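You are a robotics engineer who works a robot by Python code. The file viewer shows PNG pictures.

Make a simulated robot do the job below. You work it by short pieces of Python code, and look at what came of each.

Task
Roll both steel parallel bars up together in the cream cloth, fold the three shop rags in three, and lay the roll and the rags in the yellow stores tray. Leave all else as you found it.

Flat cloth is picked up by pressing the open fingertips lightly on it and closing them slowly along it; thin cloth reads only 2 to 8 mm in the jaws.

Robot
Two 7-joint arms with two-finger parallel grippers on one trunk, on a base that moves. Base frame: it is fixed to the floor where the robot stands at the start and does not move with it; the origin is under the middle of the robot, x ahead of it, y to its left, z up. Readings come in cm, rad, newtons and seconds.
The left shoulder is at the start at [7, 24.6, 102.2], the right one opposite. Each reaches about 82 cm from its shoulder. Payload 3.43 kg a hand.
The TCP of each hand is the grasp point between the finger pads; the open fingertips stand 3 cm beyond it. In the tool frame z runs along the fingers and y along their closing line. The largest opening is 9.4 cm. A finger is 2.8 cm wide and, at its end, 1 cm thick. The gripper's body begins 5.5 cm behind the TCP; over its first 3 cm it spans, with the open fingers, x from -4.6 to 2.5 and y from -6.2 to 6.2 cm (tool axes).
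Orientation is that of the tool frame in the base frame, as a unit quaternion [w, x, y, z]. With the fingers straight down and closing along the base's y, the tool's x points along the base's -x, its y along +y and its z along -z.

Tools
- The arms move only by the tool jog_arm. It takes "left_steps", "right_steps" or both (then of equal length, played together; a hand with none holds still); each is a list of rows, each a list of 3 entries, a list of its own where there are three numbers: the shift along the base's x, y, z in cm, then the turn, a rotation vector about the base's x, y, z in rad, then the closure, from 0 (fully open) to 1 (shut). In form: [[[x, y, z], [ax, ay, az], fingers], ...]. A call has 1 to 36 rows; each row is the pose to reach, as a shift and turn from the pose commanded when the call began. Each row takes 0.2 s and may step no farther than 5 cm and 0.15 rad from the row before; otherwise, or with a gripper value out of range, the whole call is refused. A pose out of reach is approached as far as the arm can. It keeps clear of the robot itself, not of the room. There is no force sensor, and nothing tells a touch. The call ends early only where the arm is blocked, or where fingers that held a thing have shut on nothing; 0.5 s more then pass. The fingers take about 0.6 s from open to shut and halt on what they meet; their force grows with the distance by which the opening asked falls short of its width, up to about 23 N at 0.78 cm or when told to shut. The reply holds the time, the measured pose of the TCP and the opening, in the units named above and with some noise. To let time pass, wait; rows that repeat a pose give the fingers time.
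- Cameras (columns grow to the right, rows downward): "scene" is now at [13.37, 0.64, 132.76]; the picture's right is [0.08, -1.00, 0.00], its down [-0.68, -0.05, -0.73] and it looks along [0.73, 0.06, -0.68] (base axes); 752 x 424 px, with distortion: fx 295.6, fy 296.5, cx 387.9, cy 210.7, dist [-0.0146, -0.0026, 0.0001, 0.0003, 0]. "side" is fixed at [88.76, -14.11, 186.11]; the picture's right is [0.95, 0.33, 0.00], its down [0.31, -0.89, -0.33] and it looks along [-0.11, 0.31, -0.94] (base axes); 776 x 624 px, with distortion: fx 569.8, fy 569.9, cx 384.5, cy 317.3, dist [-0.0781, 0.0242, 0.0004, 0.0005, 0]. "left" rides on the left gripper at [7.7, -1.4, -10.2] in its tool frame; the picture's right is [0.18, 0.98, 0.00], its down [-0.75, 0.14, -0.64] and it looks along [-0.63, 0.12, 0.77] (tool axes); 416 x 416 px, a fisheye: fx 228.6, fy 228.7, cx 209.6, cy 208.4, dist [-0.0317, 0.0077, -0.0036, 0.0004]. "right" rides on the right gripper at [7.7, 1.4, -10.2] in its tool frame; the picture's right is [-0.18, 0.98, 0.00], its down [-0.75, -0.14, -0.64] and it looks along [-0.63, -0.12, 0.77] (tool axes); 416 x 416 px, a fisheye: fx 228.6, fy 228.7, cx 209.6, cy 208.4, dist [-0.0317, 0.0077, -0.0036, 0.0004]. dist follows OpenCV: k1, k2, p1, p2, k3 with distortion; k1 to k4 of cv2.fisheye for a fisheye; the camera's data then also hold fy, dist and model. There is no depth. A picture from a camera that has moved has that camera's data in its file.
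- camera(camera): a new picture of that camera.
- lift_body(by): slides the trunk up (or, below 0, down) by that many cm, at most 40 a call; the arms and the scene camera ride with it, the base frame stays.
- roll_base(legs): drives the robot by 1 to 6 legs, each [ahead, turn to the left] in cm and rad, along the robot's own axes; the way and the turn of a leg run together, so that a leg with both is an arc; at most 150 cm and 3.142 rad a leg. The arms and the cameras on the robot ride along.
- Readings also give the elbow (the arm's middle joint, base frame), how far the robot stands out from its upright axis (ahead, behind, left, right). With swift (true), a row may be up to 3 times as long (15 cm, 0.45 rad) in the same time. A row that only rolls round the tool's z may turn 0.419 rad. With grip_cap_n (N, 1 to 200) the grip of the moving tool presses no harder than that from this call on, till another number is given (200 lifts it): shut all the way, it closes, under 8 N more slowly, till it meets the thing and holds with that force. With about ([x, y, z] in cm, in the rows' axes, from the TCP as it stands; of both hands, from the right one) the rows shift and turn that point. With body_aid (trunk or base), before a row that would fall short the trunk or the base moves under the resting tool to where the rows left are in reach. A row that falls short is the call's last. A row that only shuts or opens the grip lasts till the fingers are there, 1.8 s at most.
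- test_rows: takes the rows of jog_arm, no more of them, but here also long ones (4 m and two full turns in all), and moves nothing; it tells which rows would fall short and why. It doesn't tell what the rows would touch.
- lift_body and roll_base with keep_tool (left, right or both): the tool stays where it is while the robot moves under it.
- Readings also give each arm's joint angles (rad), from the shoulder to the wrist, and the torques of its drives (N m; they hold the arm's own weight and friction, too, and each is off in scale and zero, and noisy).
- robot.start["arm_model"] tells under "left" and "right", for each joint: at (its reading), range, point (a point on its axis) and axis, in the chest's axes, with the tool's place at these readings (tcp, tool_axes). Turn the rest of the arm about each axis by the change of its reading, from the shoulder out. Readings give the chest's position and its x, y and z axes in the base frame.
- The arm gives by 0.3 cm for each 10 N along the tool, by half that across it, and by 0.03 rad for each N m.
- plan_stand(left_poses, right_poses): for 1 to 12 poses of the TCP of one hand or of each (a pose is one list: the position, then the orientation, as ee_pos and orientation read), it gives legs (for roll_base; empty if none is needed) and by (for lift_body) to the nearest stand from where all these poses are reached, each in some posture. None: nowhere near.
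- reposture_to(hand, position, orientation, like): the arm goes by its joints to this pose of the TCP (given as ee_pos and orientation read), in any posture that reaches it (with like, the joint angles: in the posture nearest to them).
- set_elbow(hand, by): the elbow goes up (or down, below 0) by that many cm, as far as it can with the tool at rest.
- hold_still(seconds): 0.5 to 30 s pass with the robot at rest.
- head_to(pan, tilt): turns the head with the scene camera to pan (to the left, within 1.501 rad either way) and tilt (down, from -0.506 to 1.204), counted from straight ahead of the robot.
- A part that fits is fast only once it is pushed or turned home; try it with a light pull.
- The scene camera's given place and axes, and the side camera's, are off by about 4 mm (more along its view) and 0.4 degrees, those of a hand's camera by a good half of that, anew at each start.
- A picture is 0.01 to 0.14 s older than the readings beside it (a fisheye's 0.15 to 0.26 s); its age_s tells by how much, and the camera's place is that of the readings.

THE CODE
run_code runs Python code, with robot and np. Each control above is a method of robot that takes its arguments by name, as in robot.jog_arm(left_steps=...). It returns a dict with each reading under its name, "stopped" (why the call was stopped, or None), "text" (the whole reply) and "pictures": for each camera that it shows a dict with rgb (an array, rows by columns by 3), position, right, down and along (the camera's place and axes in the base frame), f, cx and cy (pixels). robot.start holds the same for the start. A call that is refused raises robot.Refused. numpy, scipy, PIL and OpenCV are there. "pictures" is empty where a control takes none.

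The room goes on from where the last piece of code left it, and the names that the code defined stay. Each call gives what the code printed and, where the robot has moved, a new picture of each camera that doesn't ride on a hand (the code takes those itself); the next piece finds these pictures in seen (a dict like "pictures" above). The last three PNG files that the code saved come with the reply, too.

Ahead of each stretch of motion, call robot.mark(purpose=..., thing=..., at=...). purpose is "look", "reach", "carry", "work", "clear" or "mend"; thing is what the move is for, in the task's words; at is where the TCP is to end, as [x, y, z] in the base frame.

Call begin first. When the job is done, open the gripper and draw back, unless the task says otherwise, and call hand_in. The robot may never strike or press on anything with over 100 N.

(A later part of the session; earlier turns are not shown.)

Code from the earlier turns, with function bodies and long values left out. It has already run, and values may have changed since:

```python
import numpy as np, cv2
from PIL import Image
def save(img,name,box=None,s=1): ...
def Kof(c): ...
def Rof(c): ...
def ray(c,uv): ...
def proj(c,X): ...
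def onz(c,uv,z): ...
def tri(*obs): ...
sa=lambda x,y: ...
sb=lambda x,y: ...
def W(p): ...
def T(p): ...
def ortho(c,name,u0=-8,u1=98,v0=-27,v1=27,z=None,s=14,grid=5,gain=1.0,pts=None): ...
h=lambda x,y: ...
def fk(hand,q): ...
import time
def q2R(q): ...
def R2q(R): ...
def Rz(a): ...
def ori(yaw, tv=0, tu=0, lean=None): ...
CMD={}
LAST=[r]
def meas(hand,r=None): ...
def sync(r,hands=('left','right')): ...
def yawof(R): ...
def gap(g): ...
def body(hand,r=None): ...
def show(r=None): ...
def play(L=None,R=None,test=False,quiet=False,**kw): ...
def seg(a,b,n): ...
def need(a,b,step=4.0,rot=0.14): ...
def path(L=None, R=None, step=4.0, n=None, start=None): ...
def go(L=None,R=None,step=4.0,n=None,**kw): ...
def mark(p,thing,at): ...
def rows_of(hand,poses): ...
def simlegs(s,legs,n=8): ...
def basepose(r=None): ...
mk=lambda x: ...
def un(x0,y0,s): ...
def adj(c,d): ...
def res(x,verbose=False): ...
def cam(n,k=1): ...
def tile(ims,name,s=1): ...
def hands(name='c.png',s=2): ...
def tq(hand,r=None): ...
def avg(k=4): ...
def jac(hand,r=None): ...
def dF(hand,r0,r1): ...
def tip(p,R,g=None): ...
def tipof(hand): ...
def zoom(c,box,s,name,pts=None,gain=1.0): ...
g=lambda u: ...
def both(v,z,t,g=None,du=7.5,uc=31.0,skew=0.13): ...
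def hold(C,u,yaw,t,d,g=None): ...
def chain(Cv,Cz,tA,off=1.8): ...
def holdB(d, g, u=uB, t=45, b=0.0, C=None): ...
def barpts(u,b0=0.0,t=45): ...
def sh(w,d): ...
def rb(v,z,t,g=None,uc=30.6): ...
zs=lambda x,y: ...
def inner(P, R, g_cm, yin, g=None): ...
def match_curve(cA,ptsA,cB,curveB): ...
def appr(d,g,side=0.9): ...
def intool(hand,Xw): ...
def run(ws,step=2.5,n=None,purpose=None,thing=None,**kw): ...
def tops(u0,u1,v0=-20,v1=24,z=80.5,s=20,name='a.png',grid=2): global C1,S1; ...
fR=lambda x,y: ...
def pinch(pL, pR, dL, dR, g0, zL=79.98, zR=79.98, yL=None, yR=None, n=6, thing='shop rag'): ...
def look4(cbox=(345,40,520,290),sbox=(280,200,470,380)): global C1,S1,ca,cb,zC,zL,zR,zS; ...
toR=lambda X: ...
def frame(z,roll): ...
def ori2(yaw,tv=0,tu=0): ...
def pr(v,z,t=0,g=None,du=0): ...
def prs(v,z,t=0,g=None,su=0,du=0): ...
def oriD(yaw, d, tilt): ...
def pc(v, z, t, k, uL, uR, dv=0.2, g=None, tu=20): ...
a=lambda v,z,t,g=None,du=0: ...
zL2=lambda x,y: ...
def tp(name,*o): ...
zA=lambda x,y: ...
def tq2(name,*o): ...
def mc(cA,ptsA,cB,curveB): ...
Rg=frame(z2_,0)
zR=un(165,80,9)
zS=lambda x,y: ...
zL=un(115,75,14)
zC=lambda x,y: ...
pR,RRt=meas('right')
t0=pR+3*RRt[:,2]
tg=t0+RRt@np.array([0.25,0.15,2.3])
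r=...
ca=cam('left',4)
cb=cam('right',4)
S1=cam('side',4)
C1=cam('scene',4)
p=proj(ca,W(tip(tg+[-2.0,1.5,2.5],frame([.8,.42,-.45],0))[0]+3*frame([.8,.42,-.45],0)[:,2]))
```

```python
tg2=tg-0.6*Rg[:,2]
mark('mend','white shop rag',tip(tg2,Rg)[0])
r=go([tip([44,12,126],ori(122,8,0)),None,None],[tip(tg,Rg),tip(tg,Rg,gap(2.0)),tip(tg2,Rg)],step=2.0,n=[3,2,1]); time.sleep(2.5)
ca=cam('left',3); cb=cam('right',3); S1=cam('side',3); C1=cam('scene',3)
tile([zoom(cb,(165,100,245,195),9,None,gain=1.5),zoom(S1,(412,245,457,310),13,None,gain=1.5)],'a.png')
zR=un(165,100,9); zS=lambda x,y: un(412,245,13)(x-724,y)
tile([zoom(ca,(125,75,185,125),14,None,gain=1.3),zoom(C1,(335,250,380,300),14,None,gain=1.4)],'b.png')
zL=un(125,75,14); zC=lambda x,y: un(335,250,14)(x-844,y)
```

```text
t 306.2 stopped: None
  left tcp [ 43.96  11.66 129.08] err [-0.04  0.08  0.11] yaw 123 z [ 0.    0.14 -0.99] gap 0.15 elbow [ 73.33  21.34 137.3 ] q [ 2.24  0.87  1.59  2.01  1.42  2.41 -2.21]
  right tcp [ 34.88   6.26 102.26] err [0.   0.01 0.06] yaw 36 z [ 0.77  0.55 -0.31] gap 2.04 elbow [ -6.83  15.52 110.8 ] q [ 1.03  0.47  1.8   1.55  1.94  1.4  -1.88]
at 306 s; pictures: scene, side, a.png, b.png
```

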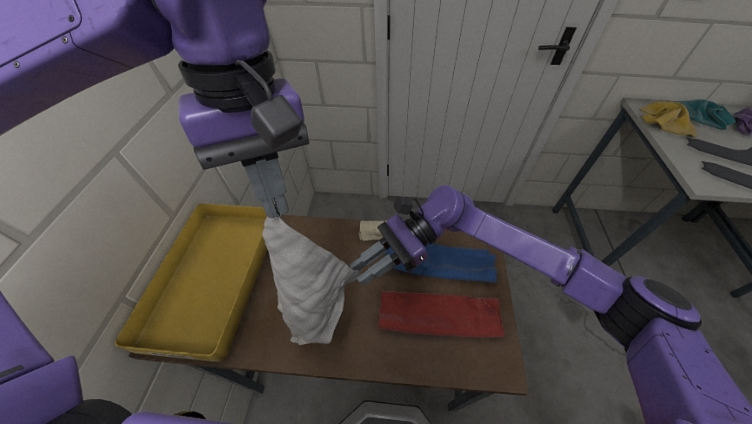

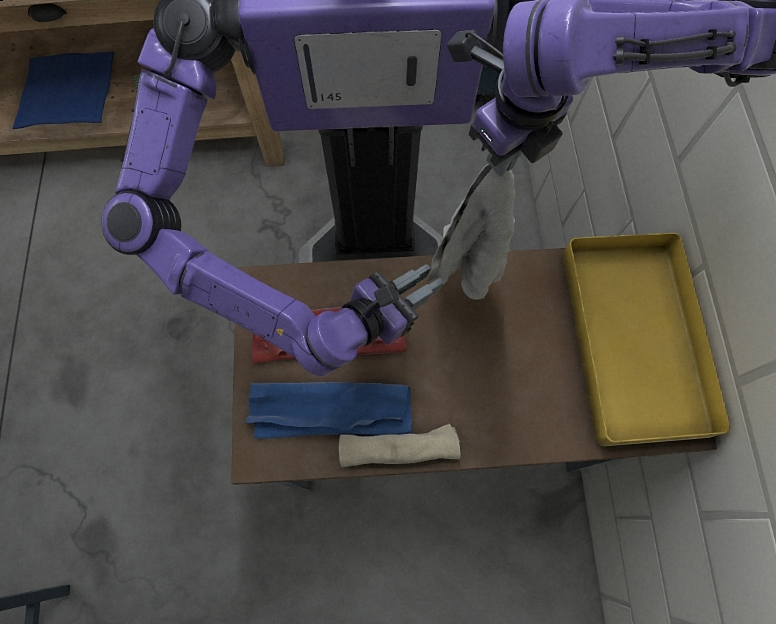

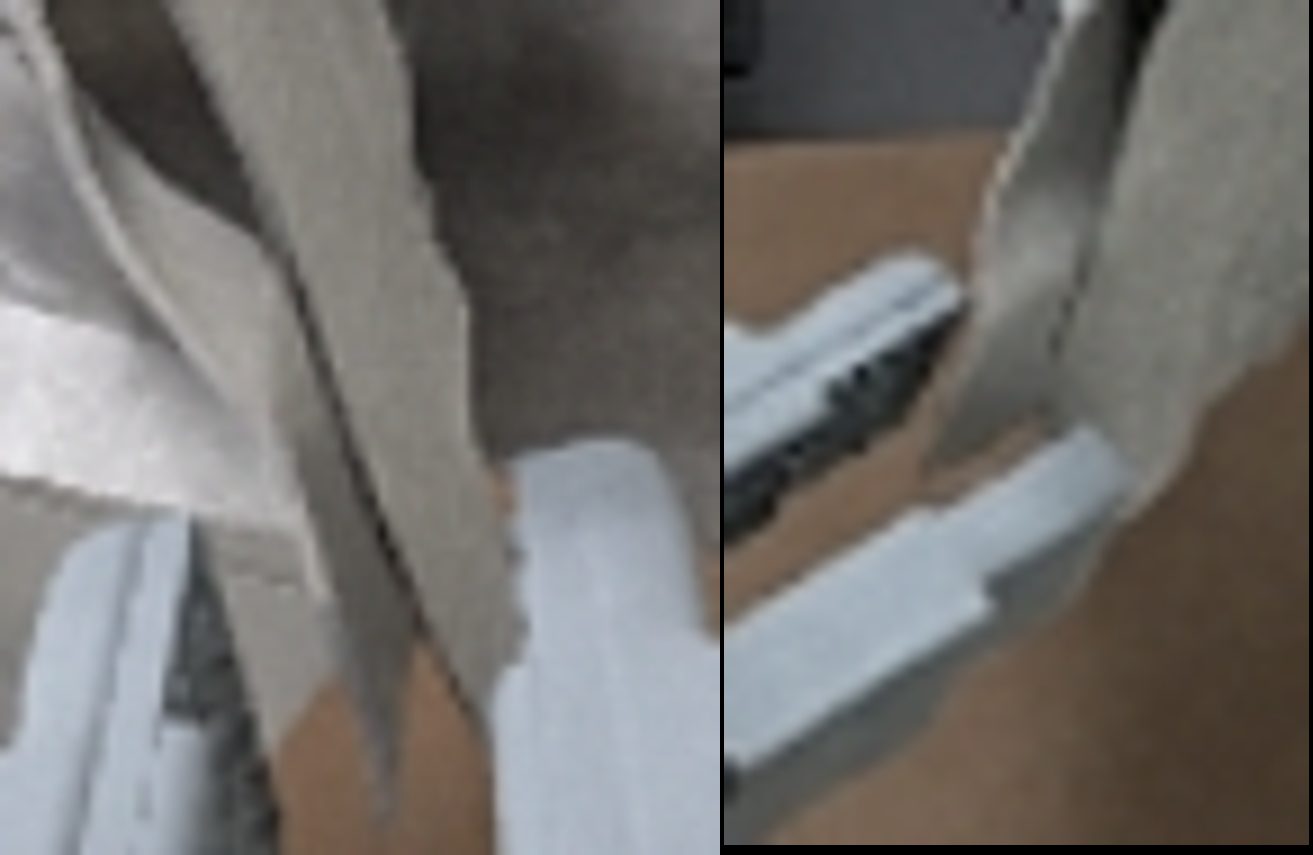

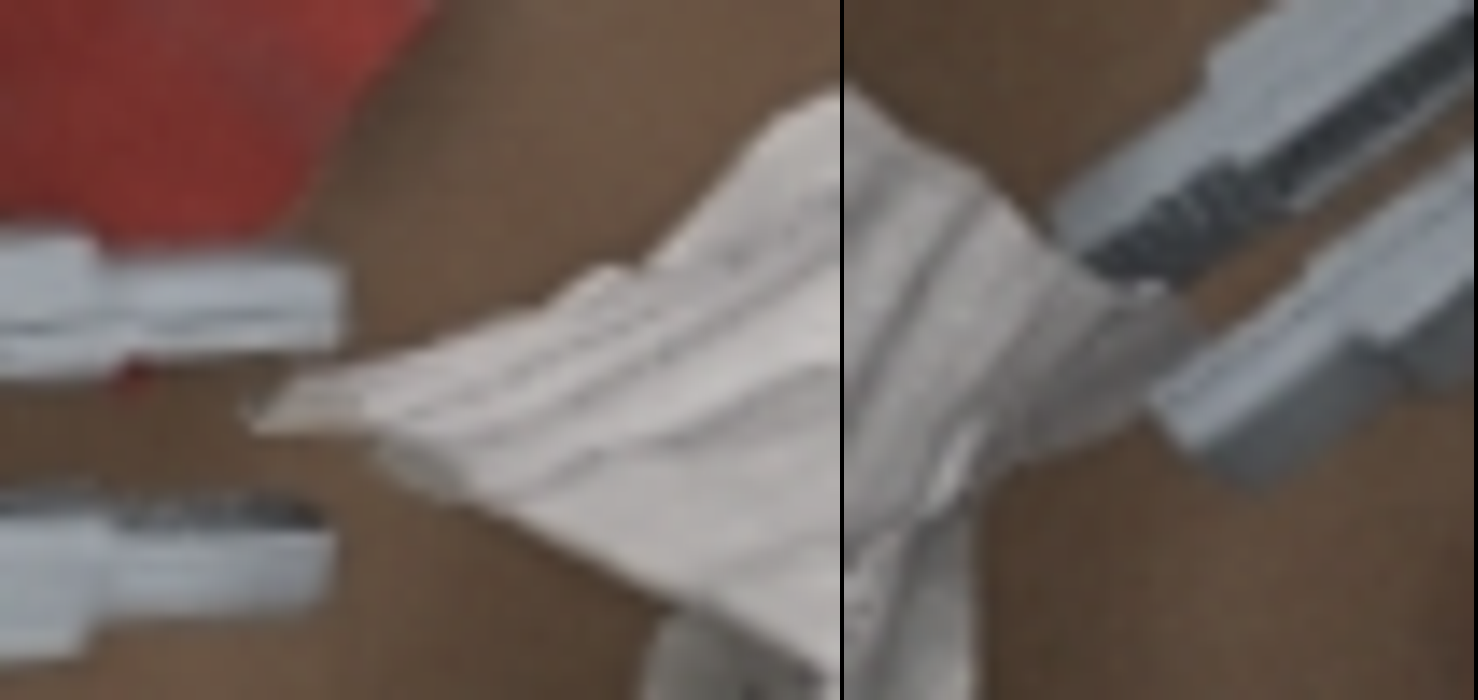

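```python
tq2('A',(cb,zR(385,825)),(ca,zL(245,415)),(S1,zS(925,472)),(C1,zC(1205,335)))
tq2('A',(cb,zR(385,825)),(ca,zL(245,415)))
print('A hem'); mc(cb,[zR(*p) for p in [(345,680),(315,580),(270,440),(180,340)]],S1,[zS(*p) for p in [(925,472),(965,360),(980,250),(1010,160),(1060,30)]])
print('B hem'); mc(cb,[zR(*p) for p in [(480,720),(425,630),(375,510),(330,380),(280,250)]],S1,[zS(*p) for p in [(1035,450),(1050,400),(1075,320),(1105,220),(1135,90),(1170,0)]])
print('B tip on hem line'); mc(ca,[zL(368,450)],cb,[zR(*p) for p in [(425,630),(480,720),(560,850)]])
```

```text
A [ 36.34   7.36 100.99] [0.47, 0.14, 0.28, 0.3] tool [-0.65 -0.04 -0.87]
A [ 36.22   7.31 100.59] [0.23, 0.23] tool [-1.06 -0.08 -0.87]
A hem
   [ 36.58   7.97 101.36] [0.0, 0.0] tool [-0.13 -0.4  -0.46]
   [ 36.7    8.1  102.26] [0.0, 0.0] tool [ 0.78 -0.43 -0.57]
   [ 36.81   8.21 103.48] [0.0, 0.0] tool [ 1.99 -0.46 -0.8 ]
   [ 36.94   8.89 104.06] [0.0, 0.0] tool [ 2.7  -0.93 -0.5 ]
B hem
   [38.1   8.42 99.05] [0.25, 0.25] tool [-1.86  0.12  1.68]
   [ 37.99   8.4  100.21] [0.0, 0.0] tool [-0.79  0.07  1.22]
   [ 38.17   8.77 101.28] [0.0, 0.0] tool [ 0.34 -0.11  1.24]
   [ 38.32   9.   102.46] [0.0, 0.0] tool [ 1.54 -0.22  1.12]
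   [ 38.46   9.27 103.56] [0.0, 0.0] tool [ 2.67 -0.35  1.03]
B tip on hem line
   [37.82  7.28 98.16] [0.06, 0.06] tool [-2.99  0.87  1.1 ]
at 306 s; pictures: none, as the robot has not moved
```

```python
tg3=tg2+0.25*Rg[:,2]-0.15*Rg[:,1]
mark('mend','white shop rag',tip(tg3,Rg)[0]); r=go(None,[tip(tg3,Rg,1),None],n=[4,1],quiet=True); print(r['right_finger_gap'])
if r['right_finger_gap']>0.08:
    Lw=[tip([48,13,123],ori(140,8,-2))]; Rw_=[tip(tg+[-2.5,2.0,2.0],frame([.8,.42,-.45],0))]
    print(np.linalg.norm(np.array([48,13,123])-(tg+[-2.5,2.0,2.0])),np.linalg.norm(np.array([44,12,126])-tg3))
    mark('work','white shop rag',Rw_[-1][0]); r=go(Lw,Rw_,step=2.0); time.sleep(1)
ca=cam('left',2); cb=cam('right',2); S1=cam('side',2); C1=cam('scene',2)
tile([zoom(cb,(130,30,290,200),5,None,gain=1.5),zoom(S1,(390,150,550,330),4.7,None,gain=1.5)],'a.png')
```

```text
0.18
23.835285968376564 25.96242646089573
t 309.6 stopped: None
  left tcp [ 48.07  12.63 126.02] err [-0.04  0.04  0.05] yaw 140 z [-0.03  0.14 -0.99] gap 0.15 elbow [ 77.07  24.33 134.1 ] q [ 2.21  1.06  1.57  2.15  1.39  2.39 -1.94]
  right tcp [ 32.78   8.94 104.45] err [-0.02 -0.05  0.01] yaw 29 z [ 0.79  0.42 -0.44] gap 0.18 elbow [-11.65  17.21 112.9 ] q [ 1.07  0.66  1.8   1.88  1.84  1.19 -1.54]
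at 314 s; pictures: scene, side, a.png
```

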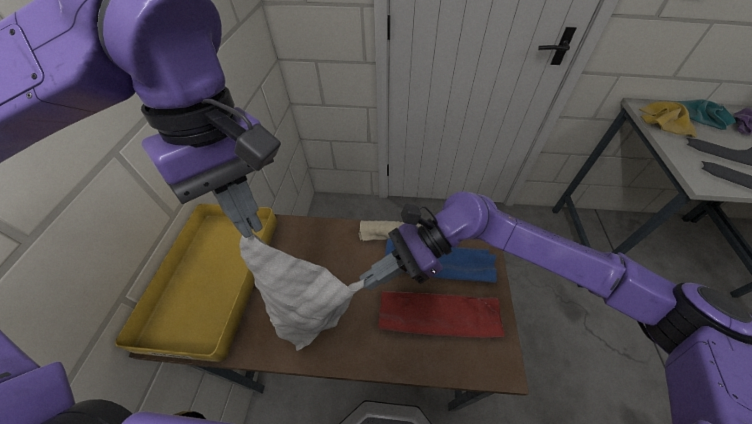

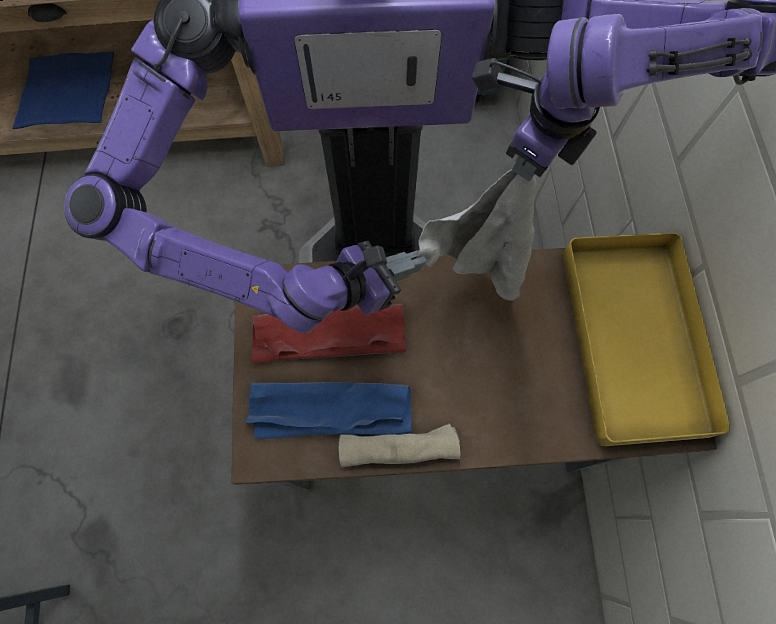

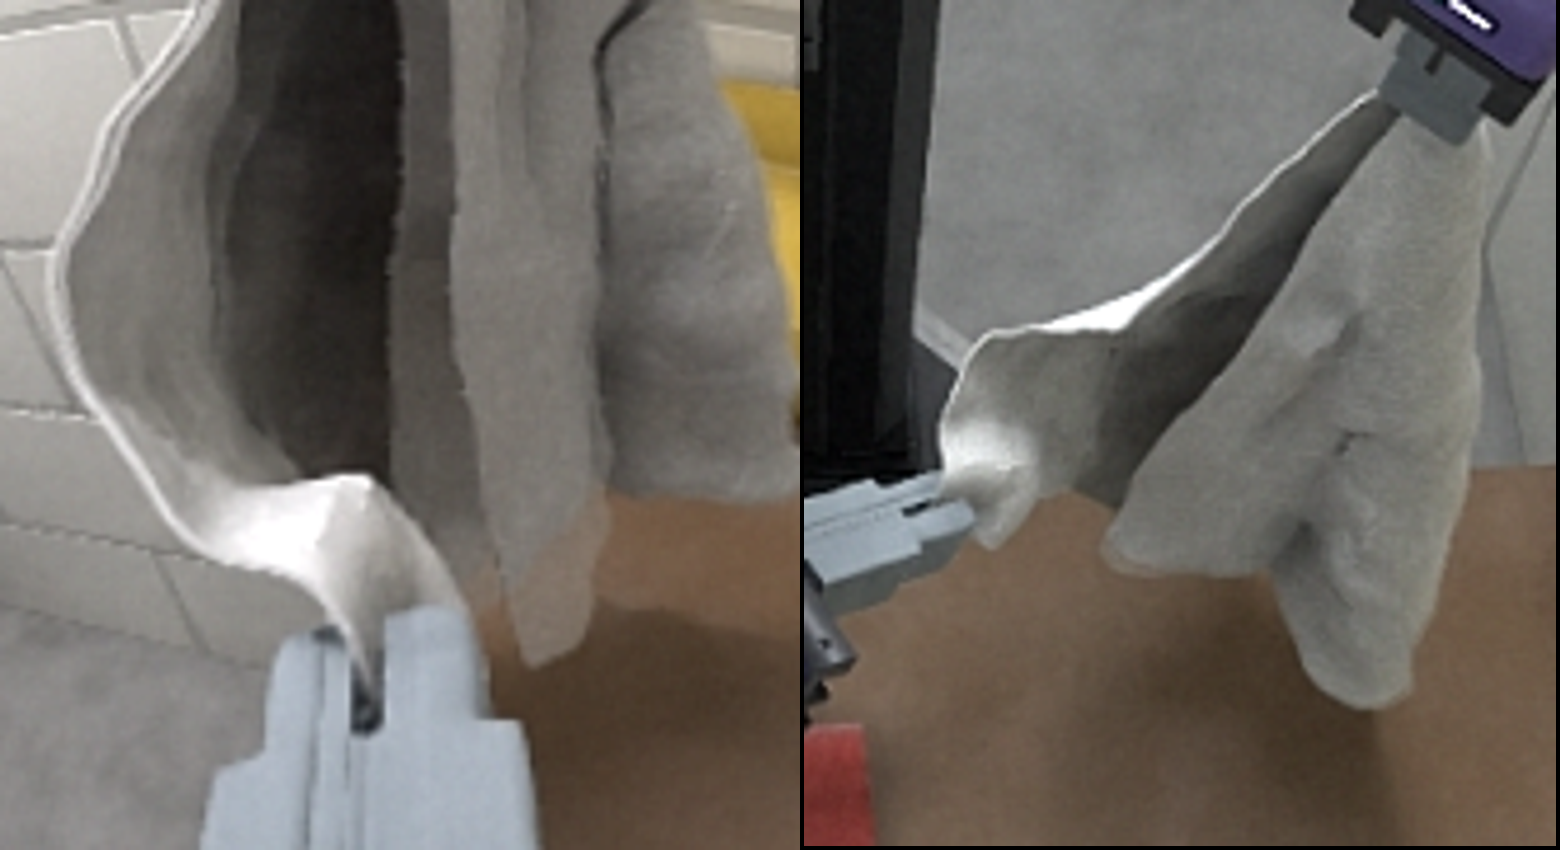

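```python
L=[tip([54,14,120],ori2(165,12,-4)),tip([59,16,116],ori2(190,18,-6)),tip([61.9,18,112.5],ori2(215,22,-6))]
R=[tip([35.2,12.5,106.5],frame([.68,.4,-.62],0)),tip([35.4,15.5,110],frame([.48,.38,-.79],-15)),tip([35.5,18,112.5],ori2(0,25,15))]
print([np.linalg.norm(a[0]+3*a[1][:,2]-b[0]-3*b[1][:,2]) for a,b in zip(L,R)]); print([yawof(b[1]) for b in R])
R[0]=tip([35.2,12.5,106.5],ori2(14,24,48)); R[1]=tip([35.4,15.5,110],ori2(6,25,30)); print([ (b[1][:,2],b[1][:,0]) for b in R], CMD['right'][1].T)
t=go(L,R,step=4.5,test=True)
```

```text
[np.float64(23.193533581582603), np.float64(24.35590277530275), np.float64(26.399999999999995)]
[np.float64(30.465544919459877), np.float64(57.093609522274434), np.float64(-6.460664808925938)]
[(array([ 0.74,  0.27, -0.61]), array([ 0.65, -0.07,  0.76])), (array([ 0.5 ,  0.37, -0.78]), array([ 0.86, -0.12,  0.49])), (array([ 0.26,  0.41, -0.88]), array([ 0.97, -0.11,  0.23]))] [[ 0.39  0.21  0.9 ]
 [ 0.46 -0.89  0.  ]
 [ 0.79  0.42 -0.45]]
test: 12 rows; every row is in reach
at 314 s; pictures: scene, side
```

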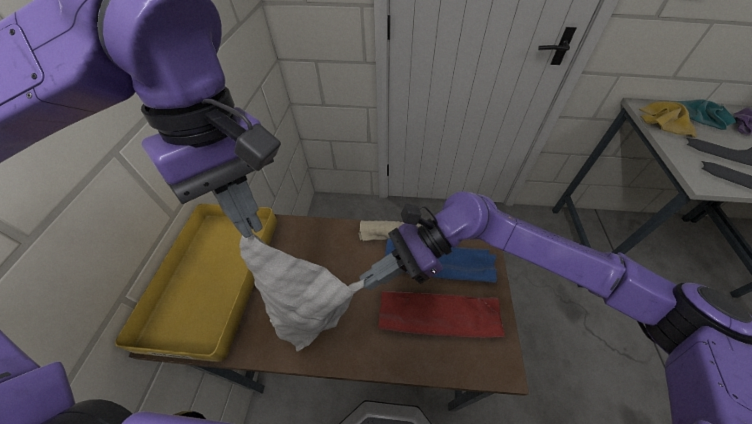

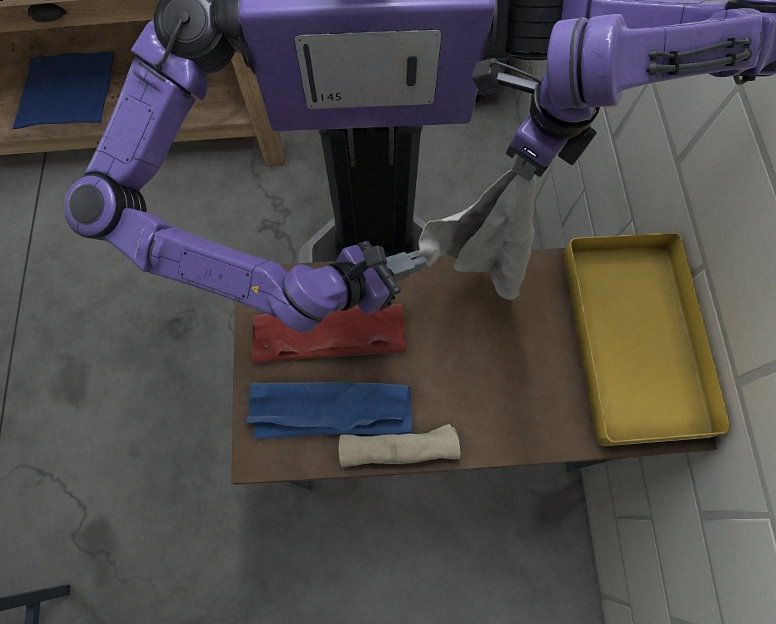

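```python
mark('work','white shop rag',R[-1][0]); r=go(L,R,step=2.5)
time.sleep(2.5)
ca=cam('left',2); cb=cam('right',2); S1=cam('side',2); C1=cam('scene',2)
i1=zoom(C1,(160,270,400,380),6.5,None,gain=1.7); i2=zoom(S1,(390,170,630,300),6.5,None,gain=1.5)
Image.fromarray(np.vstack([i1,i2])).save('a.png')
zC=un(160,270,6.5); zS=lambda x,y: un(390,170,6.5)(x,y-i1.shape[0])
tile([zoom(ca,(100,0,320,220),3.8,None,gain=1.4),zoom(cb,(100,0,320,220),3.8,None,gain=1.4)],'b.png')
zL=un(100,0,3.8); zR=lambda x,y: un(100,0,3.8)(x-840,y)
```

```text
t 317.4 stopped: None
  left tcp [ 62.2   16.96 115.34] err [-0.01  0.07  0.07] yaw -145 z [-0.1   0.37 -0.92] gap 0.15 elbow [ 82.52  36.58 124.  ] q [ 2.16  1.64  1.29  2.29  0.9   2.76 -1.32]
  right tcp [ 34.78  16.74 115.17] err [ 0.05 -0.03  0.04] yaw -6 z [ 0.26  0.42 -0.87] gap 0.18 elbow [ -3.39  11.05 128.3 ] q [ 1.71  0.35  1.67  1.94  1.68  1.66 -0.45]
at 318 s; pictures: scene, side, a.png, b.png
```

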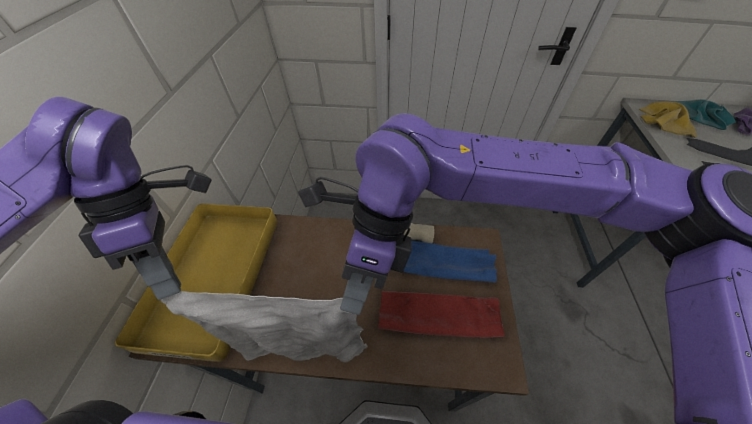

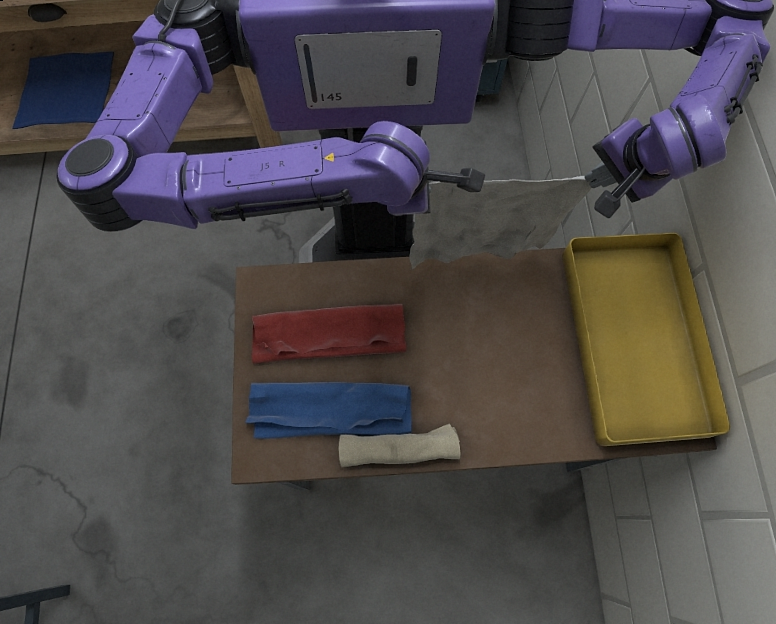

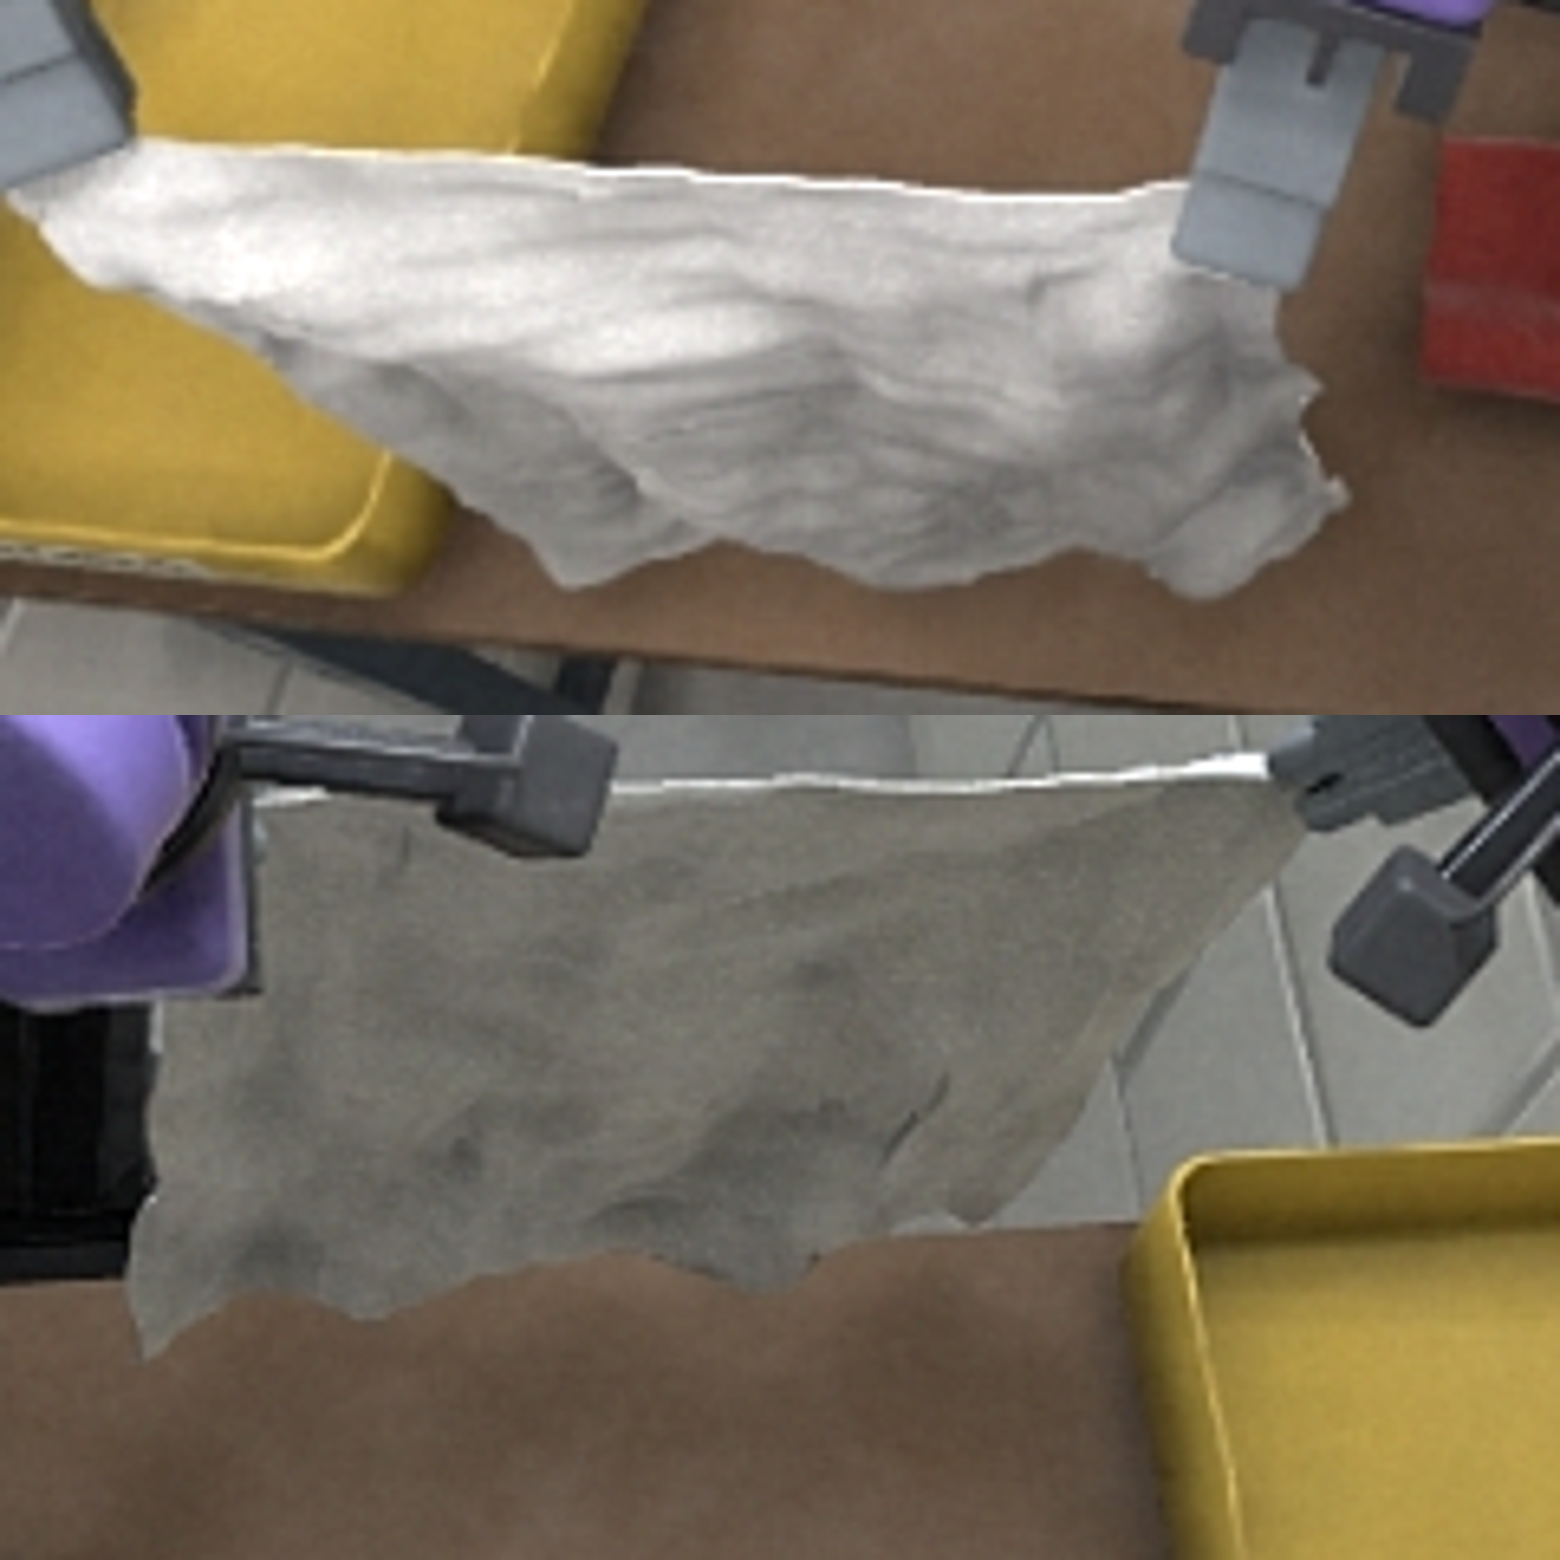

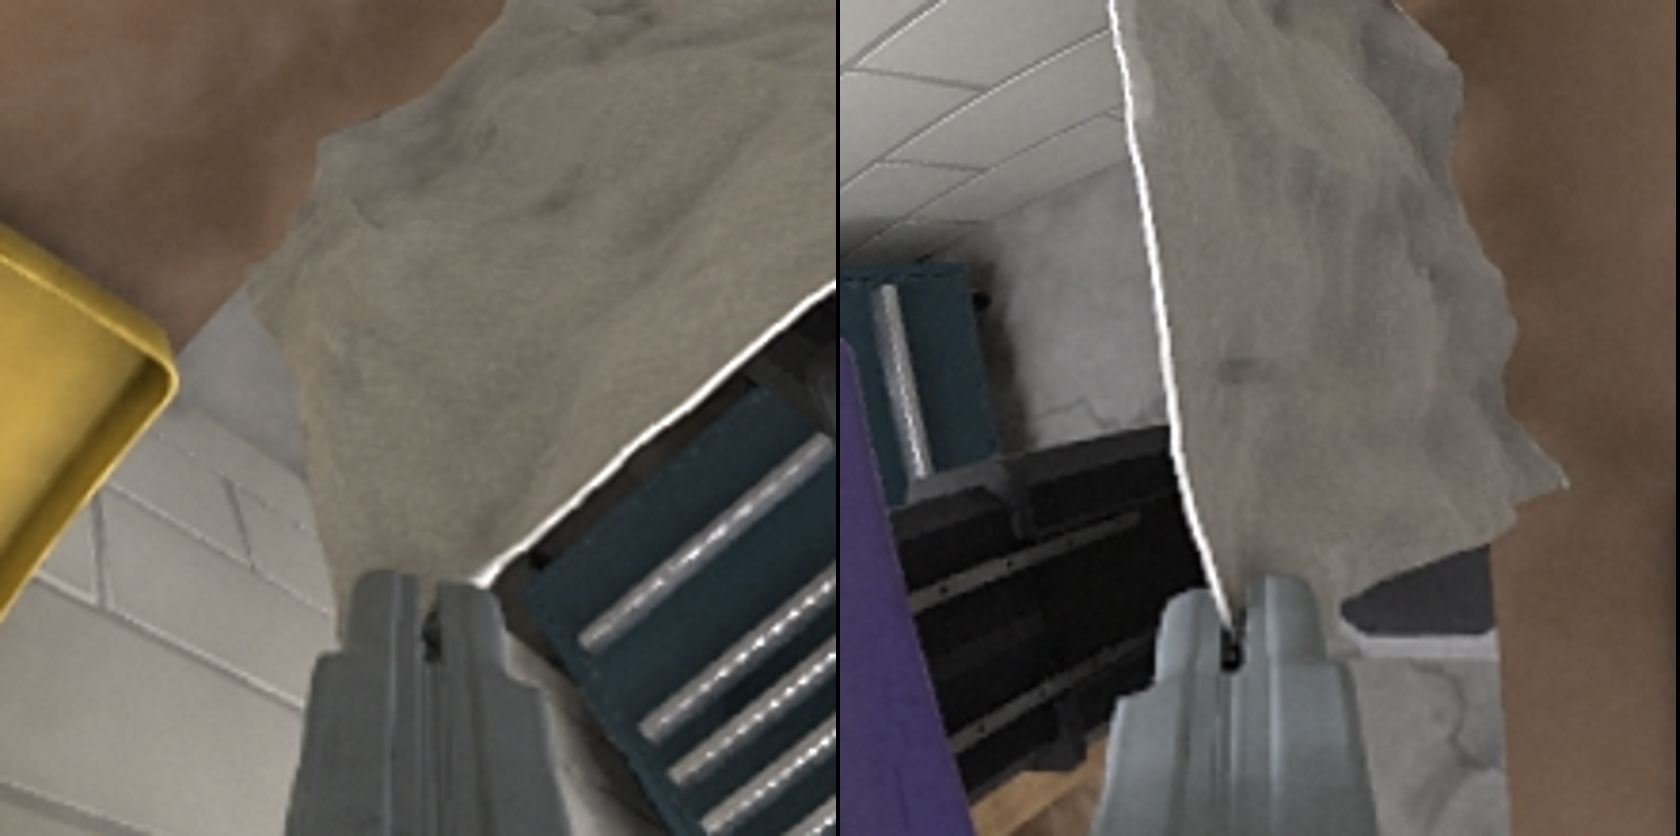

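```python
tp('D',(S1,zS(146,1360)),(cb,zR(1567,487)),(C1,zC(1350,497)))
tp('B',(S1,zS(975,1225)),(ca,zL(245,280)),(C1,zC(570,588)))
tp('mid',(S1,zS(770,1290)),(ca,zL(318,145)))
print([j['range'] for j in robot.start['arm_model']['left']['joints']] if 'joints' in robot.start['arm_model']['left'] else robot.start['arm_model']['left'])
def pw(v,z,t=0,g=None,yL=360,tuL=0,tuR=15,uL=62.4,uR=36.1): return tip([uL,v,z],ori2(yL,t,tuL),g),tip([uR,v,z],ori2(0,t,tuR),g)
ws=[pw(21,111.5,28,yL=265,tuL=-6,uL=62.0,uR=35.9),pw(24,109.5,33,yL=315,tuL=-6,uL=62.2),pw(26,107,36,tuL=-6),pw(25.5,104.3,34,tuL=-5),pw(21,101.3,26,tuL=-3),pw(14,98,17),pw(7,95,9),pw(1,92,4),pw(-3.0,89.5,0)]
t=go([w[0] for w in ws],[w[1] for w in ws],step=4.5,test=True)
```

```text
D [34.96 16.56 86.3 ] [0.37, 0.27, 0.13]
B [61.69 21.08 82.5 ] [0.21, 0.45, 0.65]
mid [54.92 18.78 83.49] [0.17, 0.17]
{'at': [2.06647, 1.16518, 1.52978, 1.82195, 0.90879, 2.47749, 2.88311], 'range': [[-1.15192, 2.96706], [-0.40143, 2.56563], [-2.56563, 2.56563], [0.03491, 2.51327], [-2.86234, 2.86234], [-2.86234, 2.86234], [-3.00197, 3.00197]], 'point': [[6.99, 17.7, 0.01], [6.99, 24.62, 0.01], [10.0, 32.6, 1.64], [19.49, 50.06, 6.64], [28.75, 45.87, 11.13], [45.0, 31.99, 18.89], [45.0, 31.98, 13.39]], 'axis': [[0.0, -1.0, -0.0001], [-0.4758, -0.0001, 0.8796], [-0.3471, -0.9188, -0.1878], [0.4423, 0.0162, -0.8967], [-0.7148, 0.6103, -0.3415], [-0.223, 0.8376, 0.4988], [-0.0003, 0.0016, 1.0]], 'slides': [False, False, False, False, False, False, False], 'tcp': [45.01, 31.96, -0.11], 'tool_axes': [[-1.0, -0.0017, -0.0003], [-0.0017, 1.0, -0.0015], [0.0003, -0.0016, -1.0]]}
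test: 31 rows; every row is in reach
at 318 s; pictures: scene, side
```

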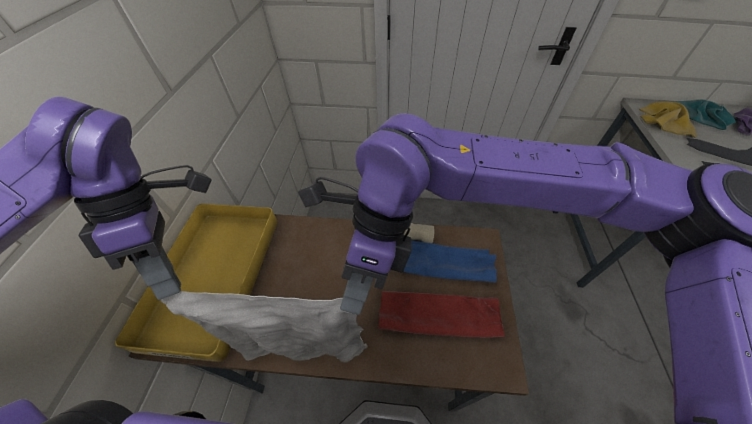

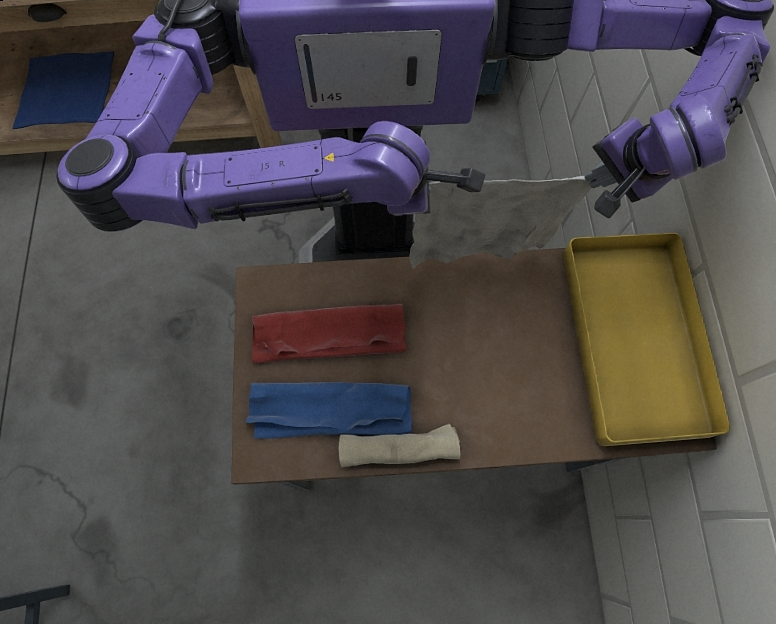

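```python
ws=[pw(21,112,27,yL=265,tuL=-6,uL=62.0,uR=35.9),pw(23.7,110.3,32,yL=315,tuL=-6,uL=62.2),pw(25.2,107.5,35,tuL=-6),pw(24.5,105,33,tuL=-5),pw(20,102,25,tuL=-3),pw(13,98.5,16),pw(6,95.3,9),pw(0,92,4),pw(-4.3,89,0)]
r0=LAST[0]
r=run(ws,step=2.5,purpose='carry',thing='white shop rag')
time.sleep(1.0)
tops(28,70,-16,26,s=19)
ca,cb=cam('left'),cam('right'); tile([ca['rgb'],cb['rgb']],'c.png',2)
```

```text
test: 31 rows; every row is in reach
t 327.1 stopped: None
  left tcp [62.36 -4.26 92.07] err [-0.04  0.04  0.07] yaw 0 z [ 0.  0. -1.] gap 0.15 elbow [ 78.05  22.51 123.8 ] q [1.62 1.12 1.14 1.72 1.13 1.4  1.8 ]
  right tcp [35.35 -4.27 91.96] err [0.03 0.03 0.06] yaw 0 z [ 0.26  0.   -0.97] gap 0.18 elbow [  1.87  10.15 120.2 ] q [ 1.46  0.16  1.31  1.35  1.3   1.22 -0.76]
at 327 s; pictures: scene, side, a.png, c.png
```

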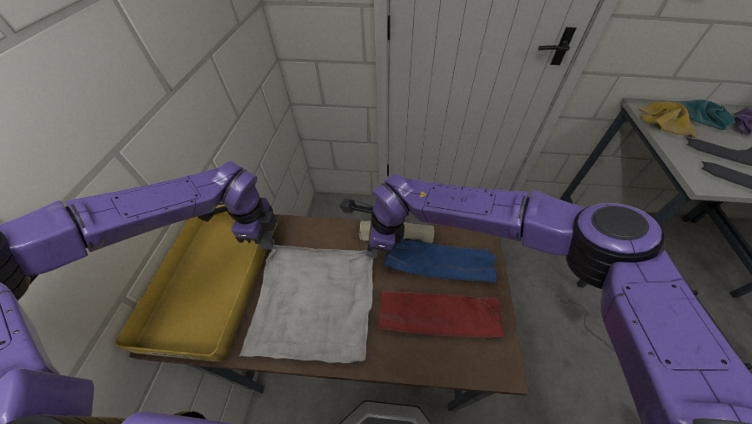

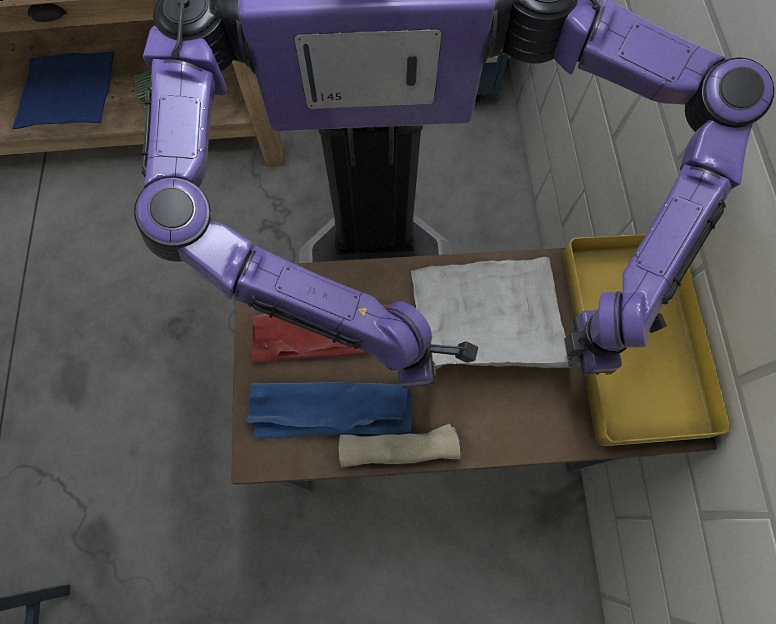

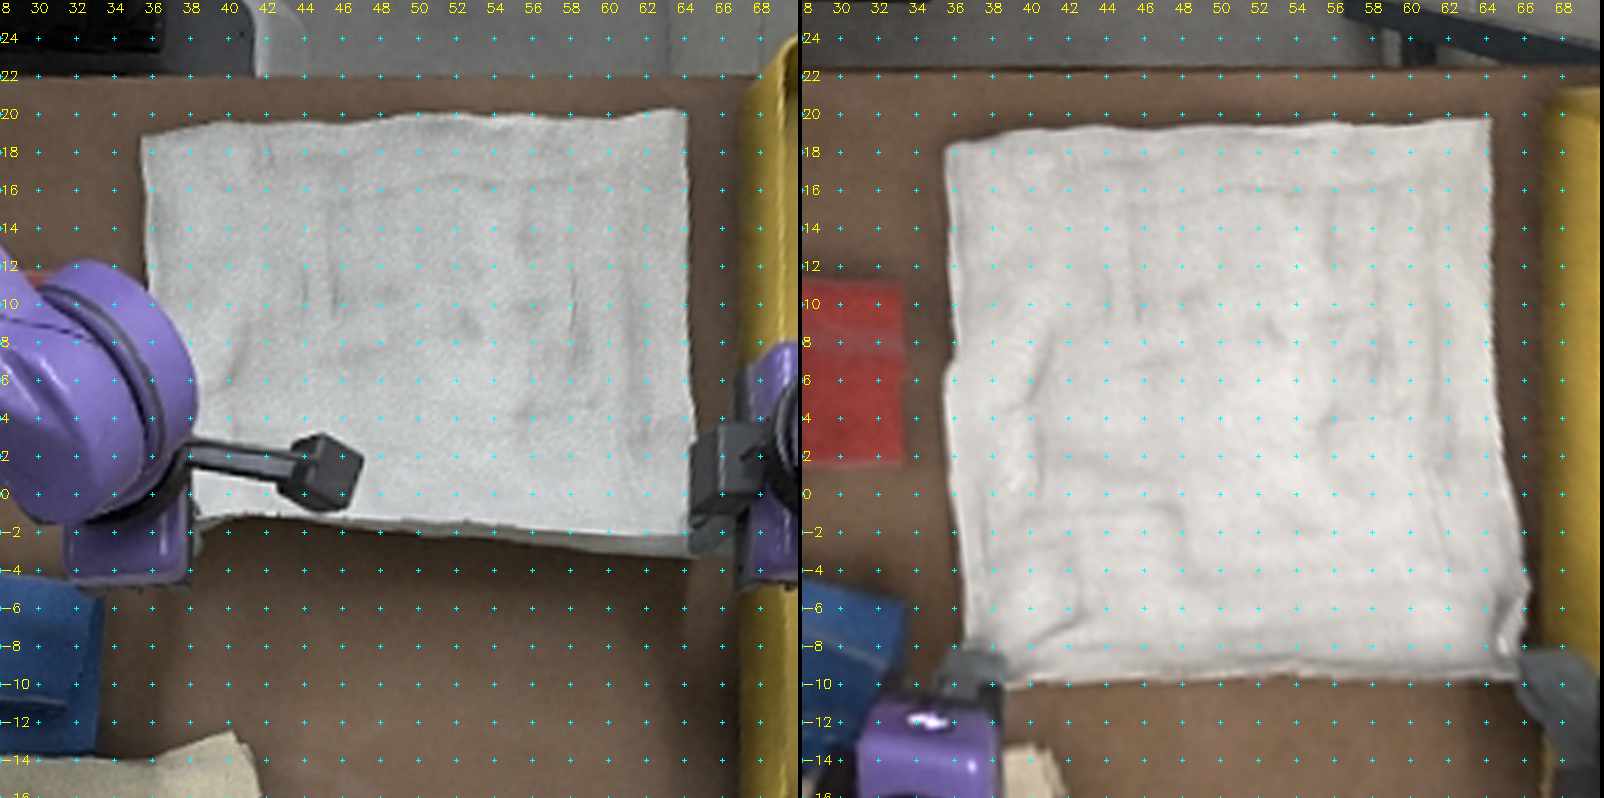

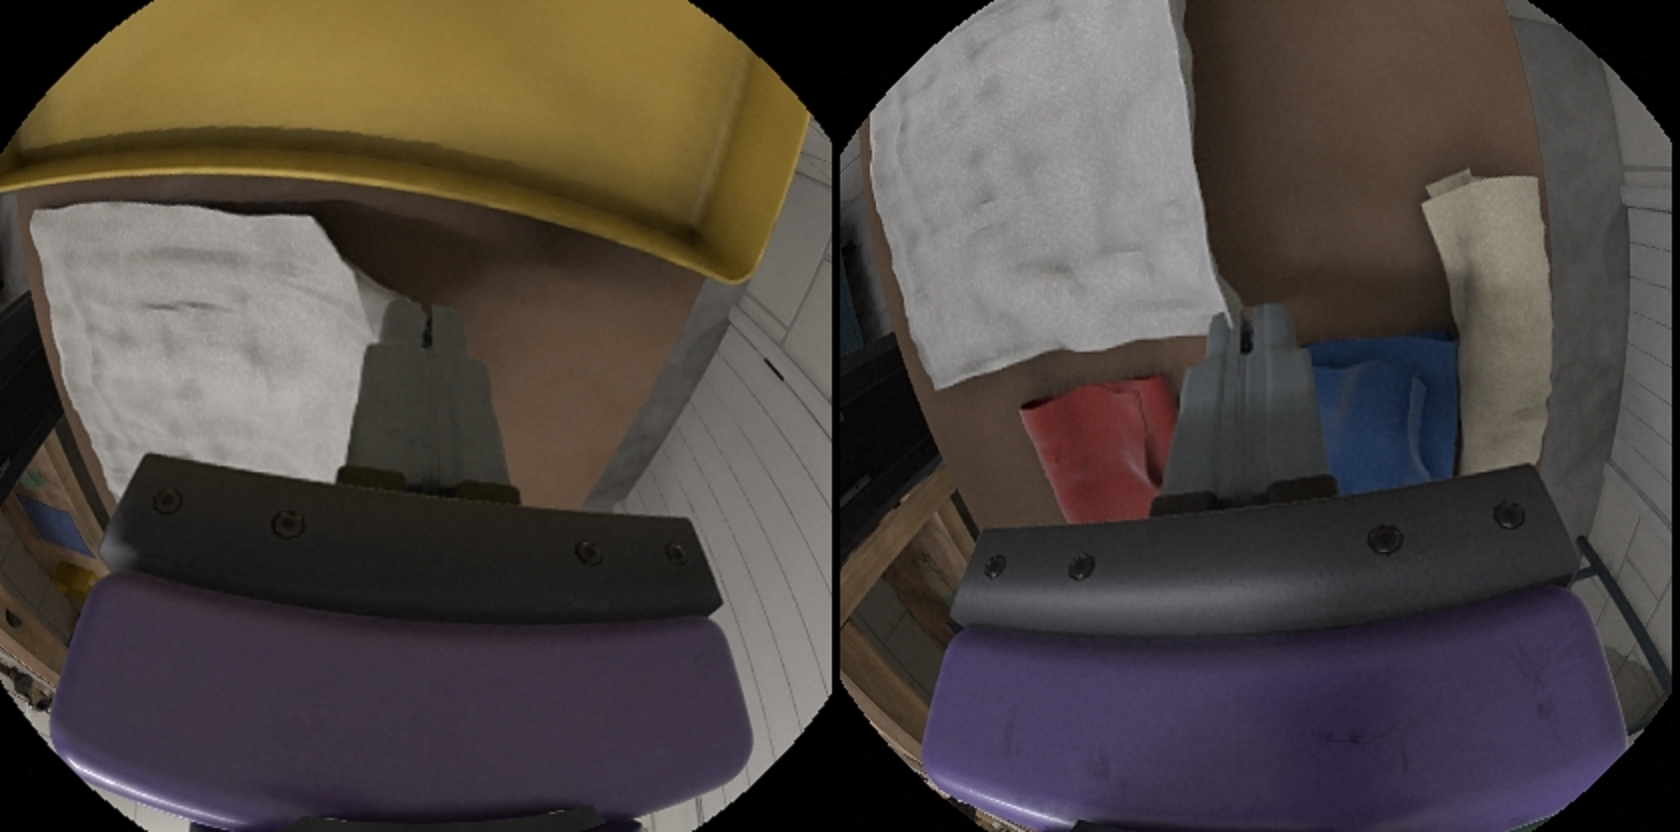

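```python
def pw2(v,z,t,su,dv,g=None,tuL=4,tuR=15): return tip([62.4+su,v+dv,z],ori2(0,t,tuL),g),tip([36.1+su,v-dv,z],ori2(0,t,tuR),g)
ws=[pw2(-3.3,87.2,-6,.15,.15,tuL=1),pw2(-0.8,86.5,-16,.35,.35,tuL=2),pw2(2.4,85.7,-27,.55,.55),pw2(5.3,84.0,-37,.7,.75),pw2(7.4,82.0,-43,.75,.9)]
r=run(ws,step=2.0,purpose='work',thing='white shop rag')
time.sleep(1.0)
tops(28,70,-16,26,s=19)
ca,cb=cam('left'),cam('right'); tile([ca['rgb'],cb['rgb']],'c.png',2)
```

```text
test: 8 rows; every row is in reach
t 330.9 stopped: None
  left tcp [62.9  10.42 84.26] err [-0.04  0.08  0.07] yaw 3 z [ 0.07 -0.68 -0.73] gap 0.15 elbow [ 81.69  41.59 118.  ] q [ 2.16  1.8  -0.01  2.3  -0.5   0.92  2.88]
  right tcp [36.07  8.48 84.19] err [-0.    0.01  0.07] yaw 10 z [ 0.26 -0.65 -0.71] gap 0.18 elbow [  5.97  10.61 117.4 ] q [ 1.4   0.    0.87  1.87 -0.12  1.46  0.36]
at 331 s; pictures: scene, side, a.png, c.png
```

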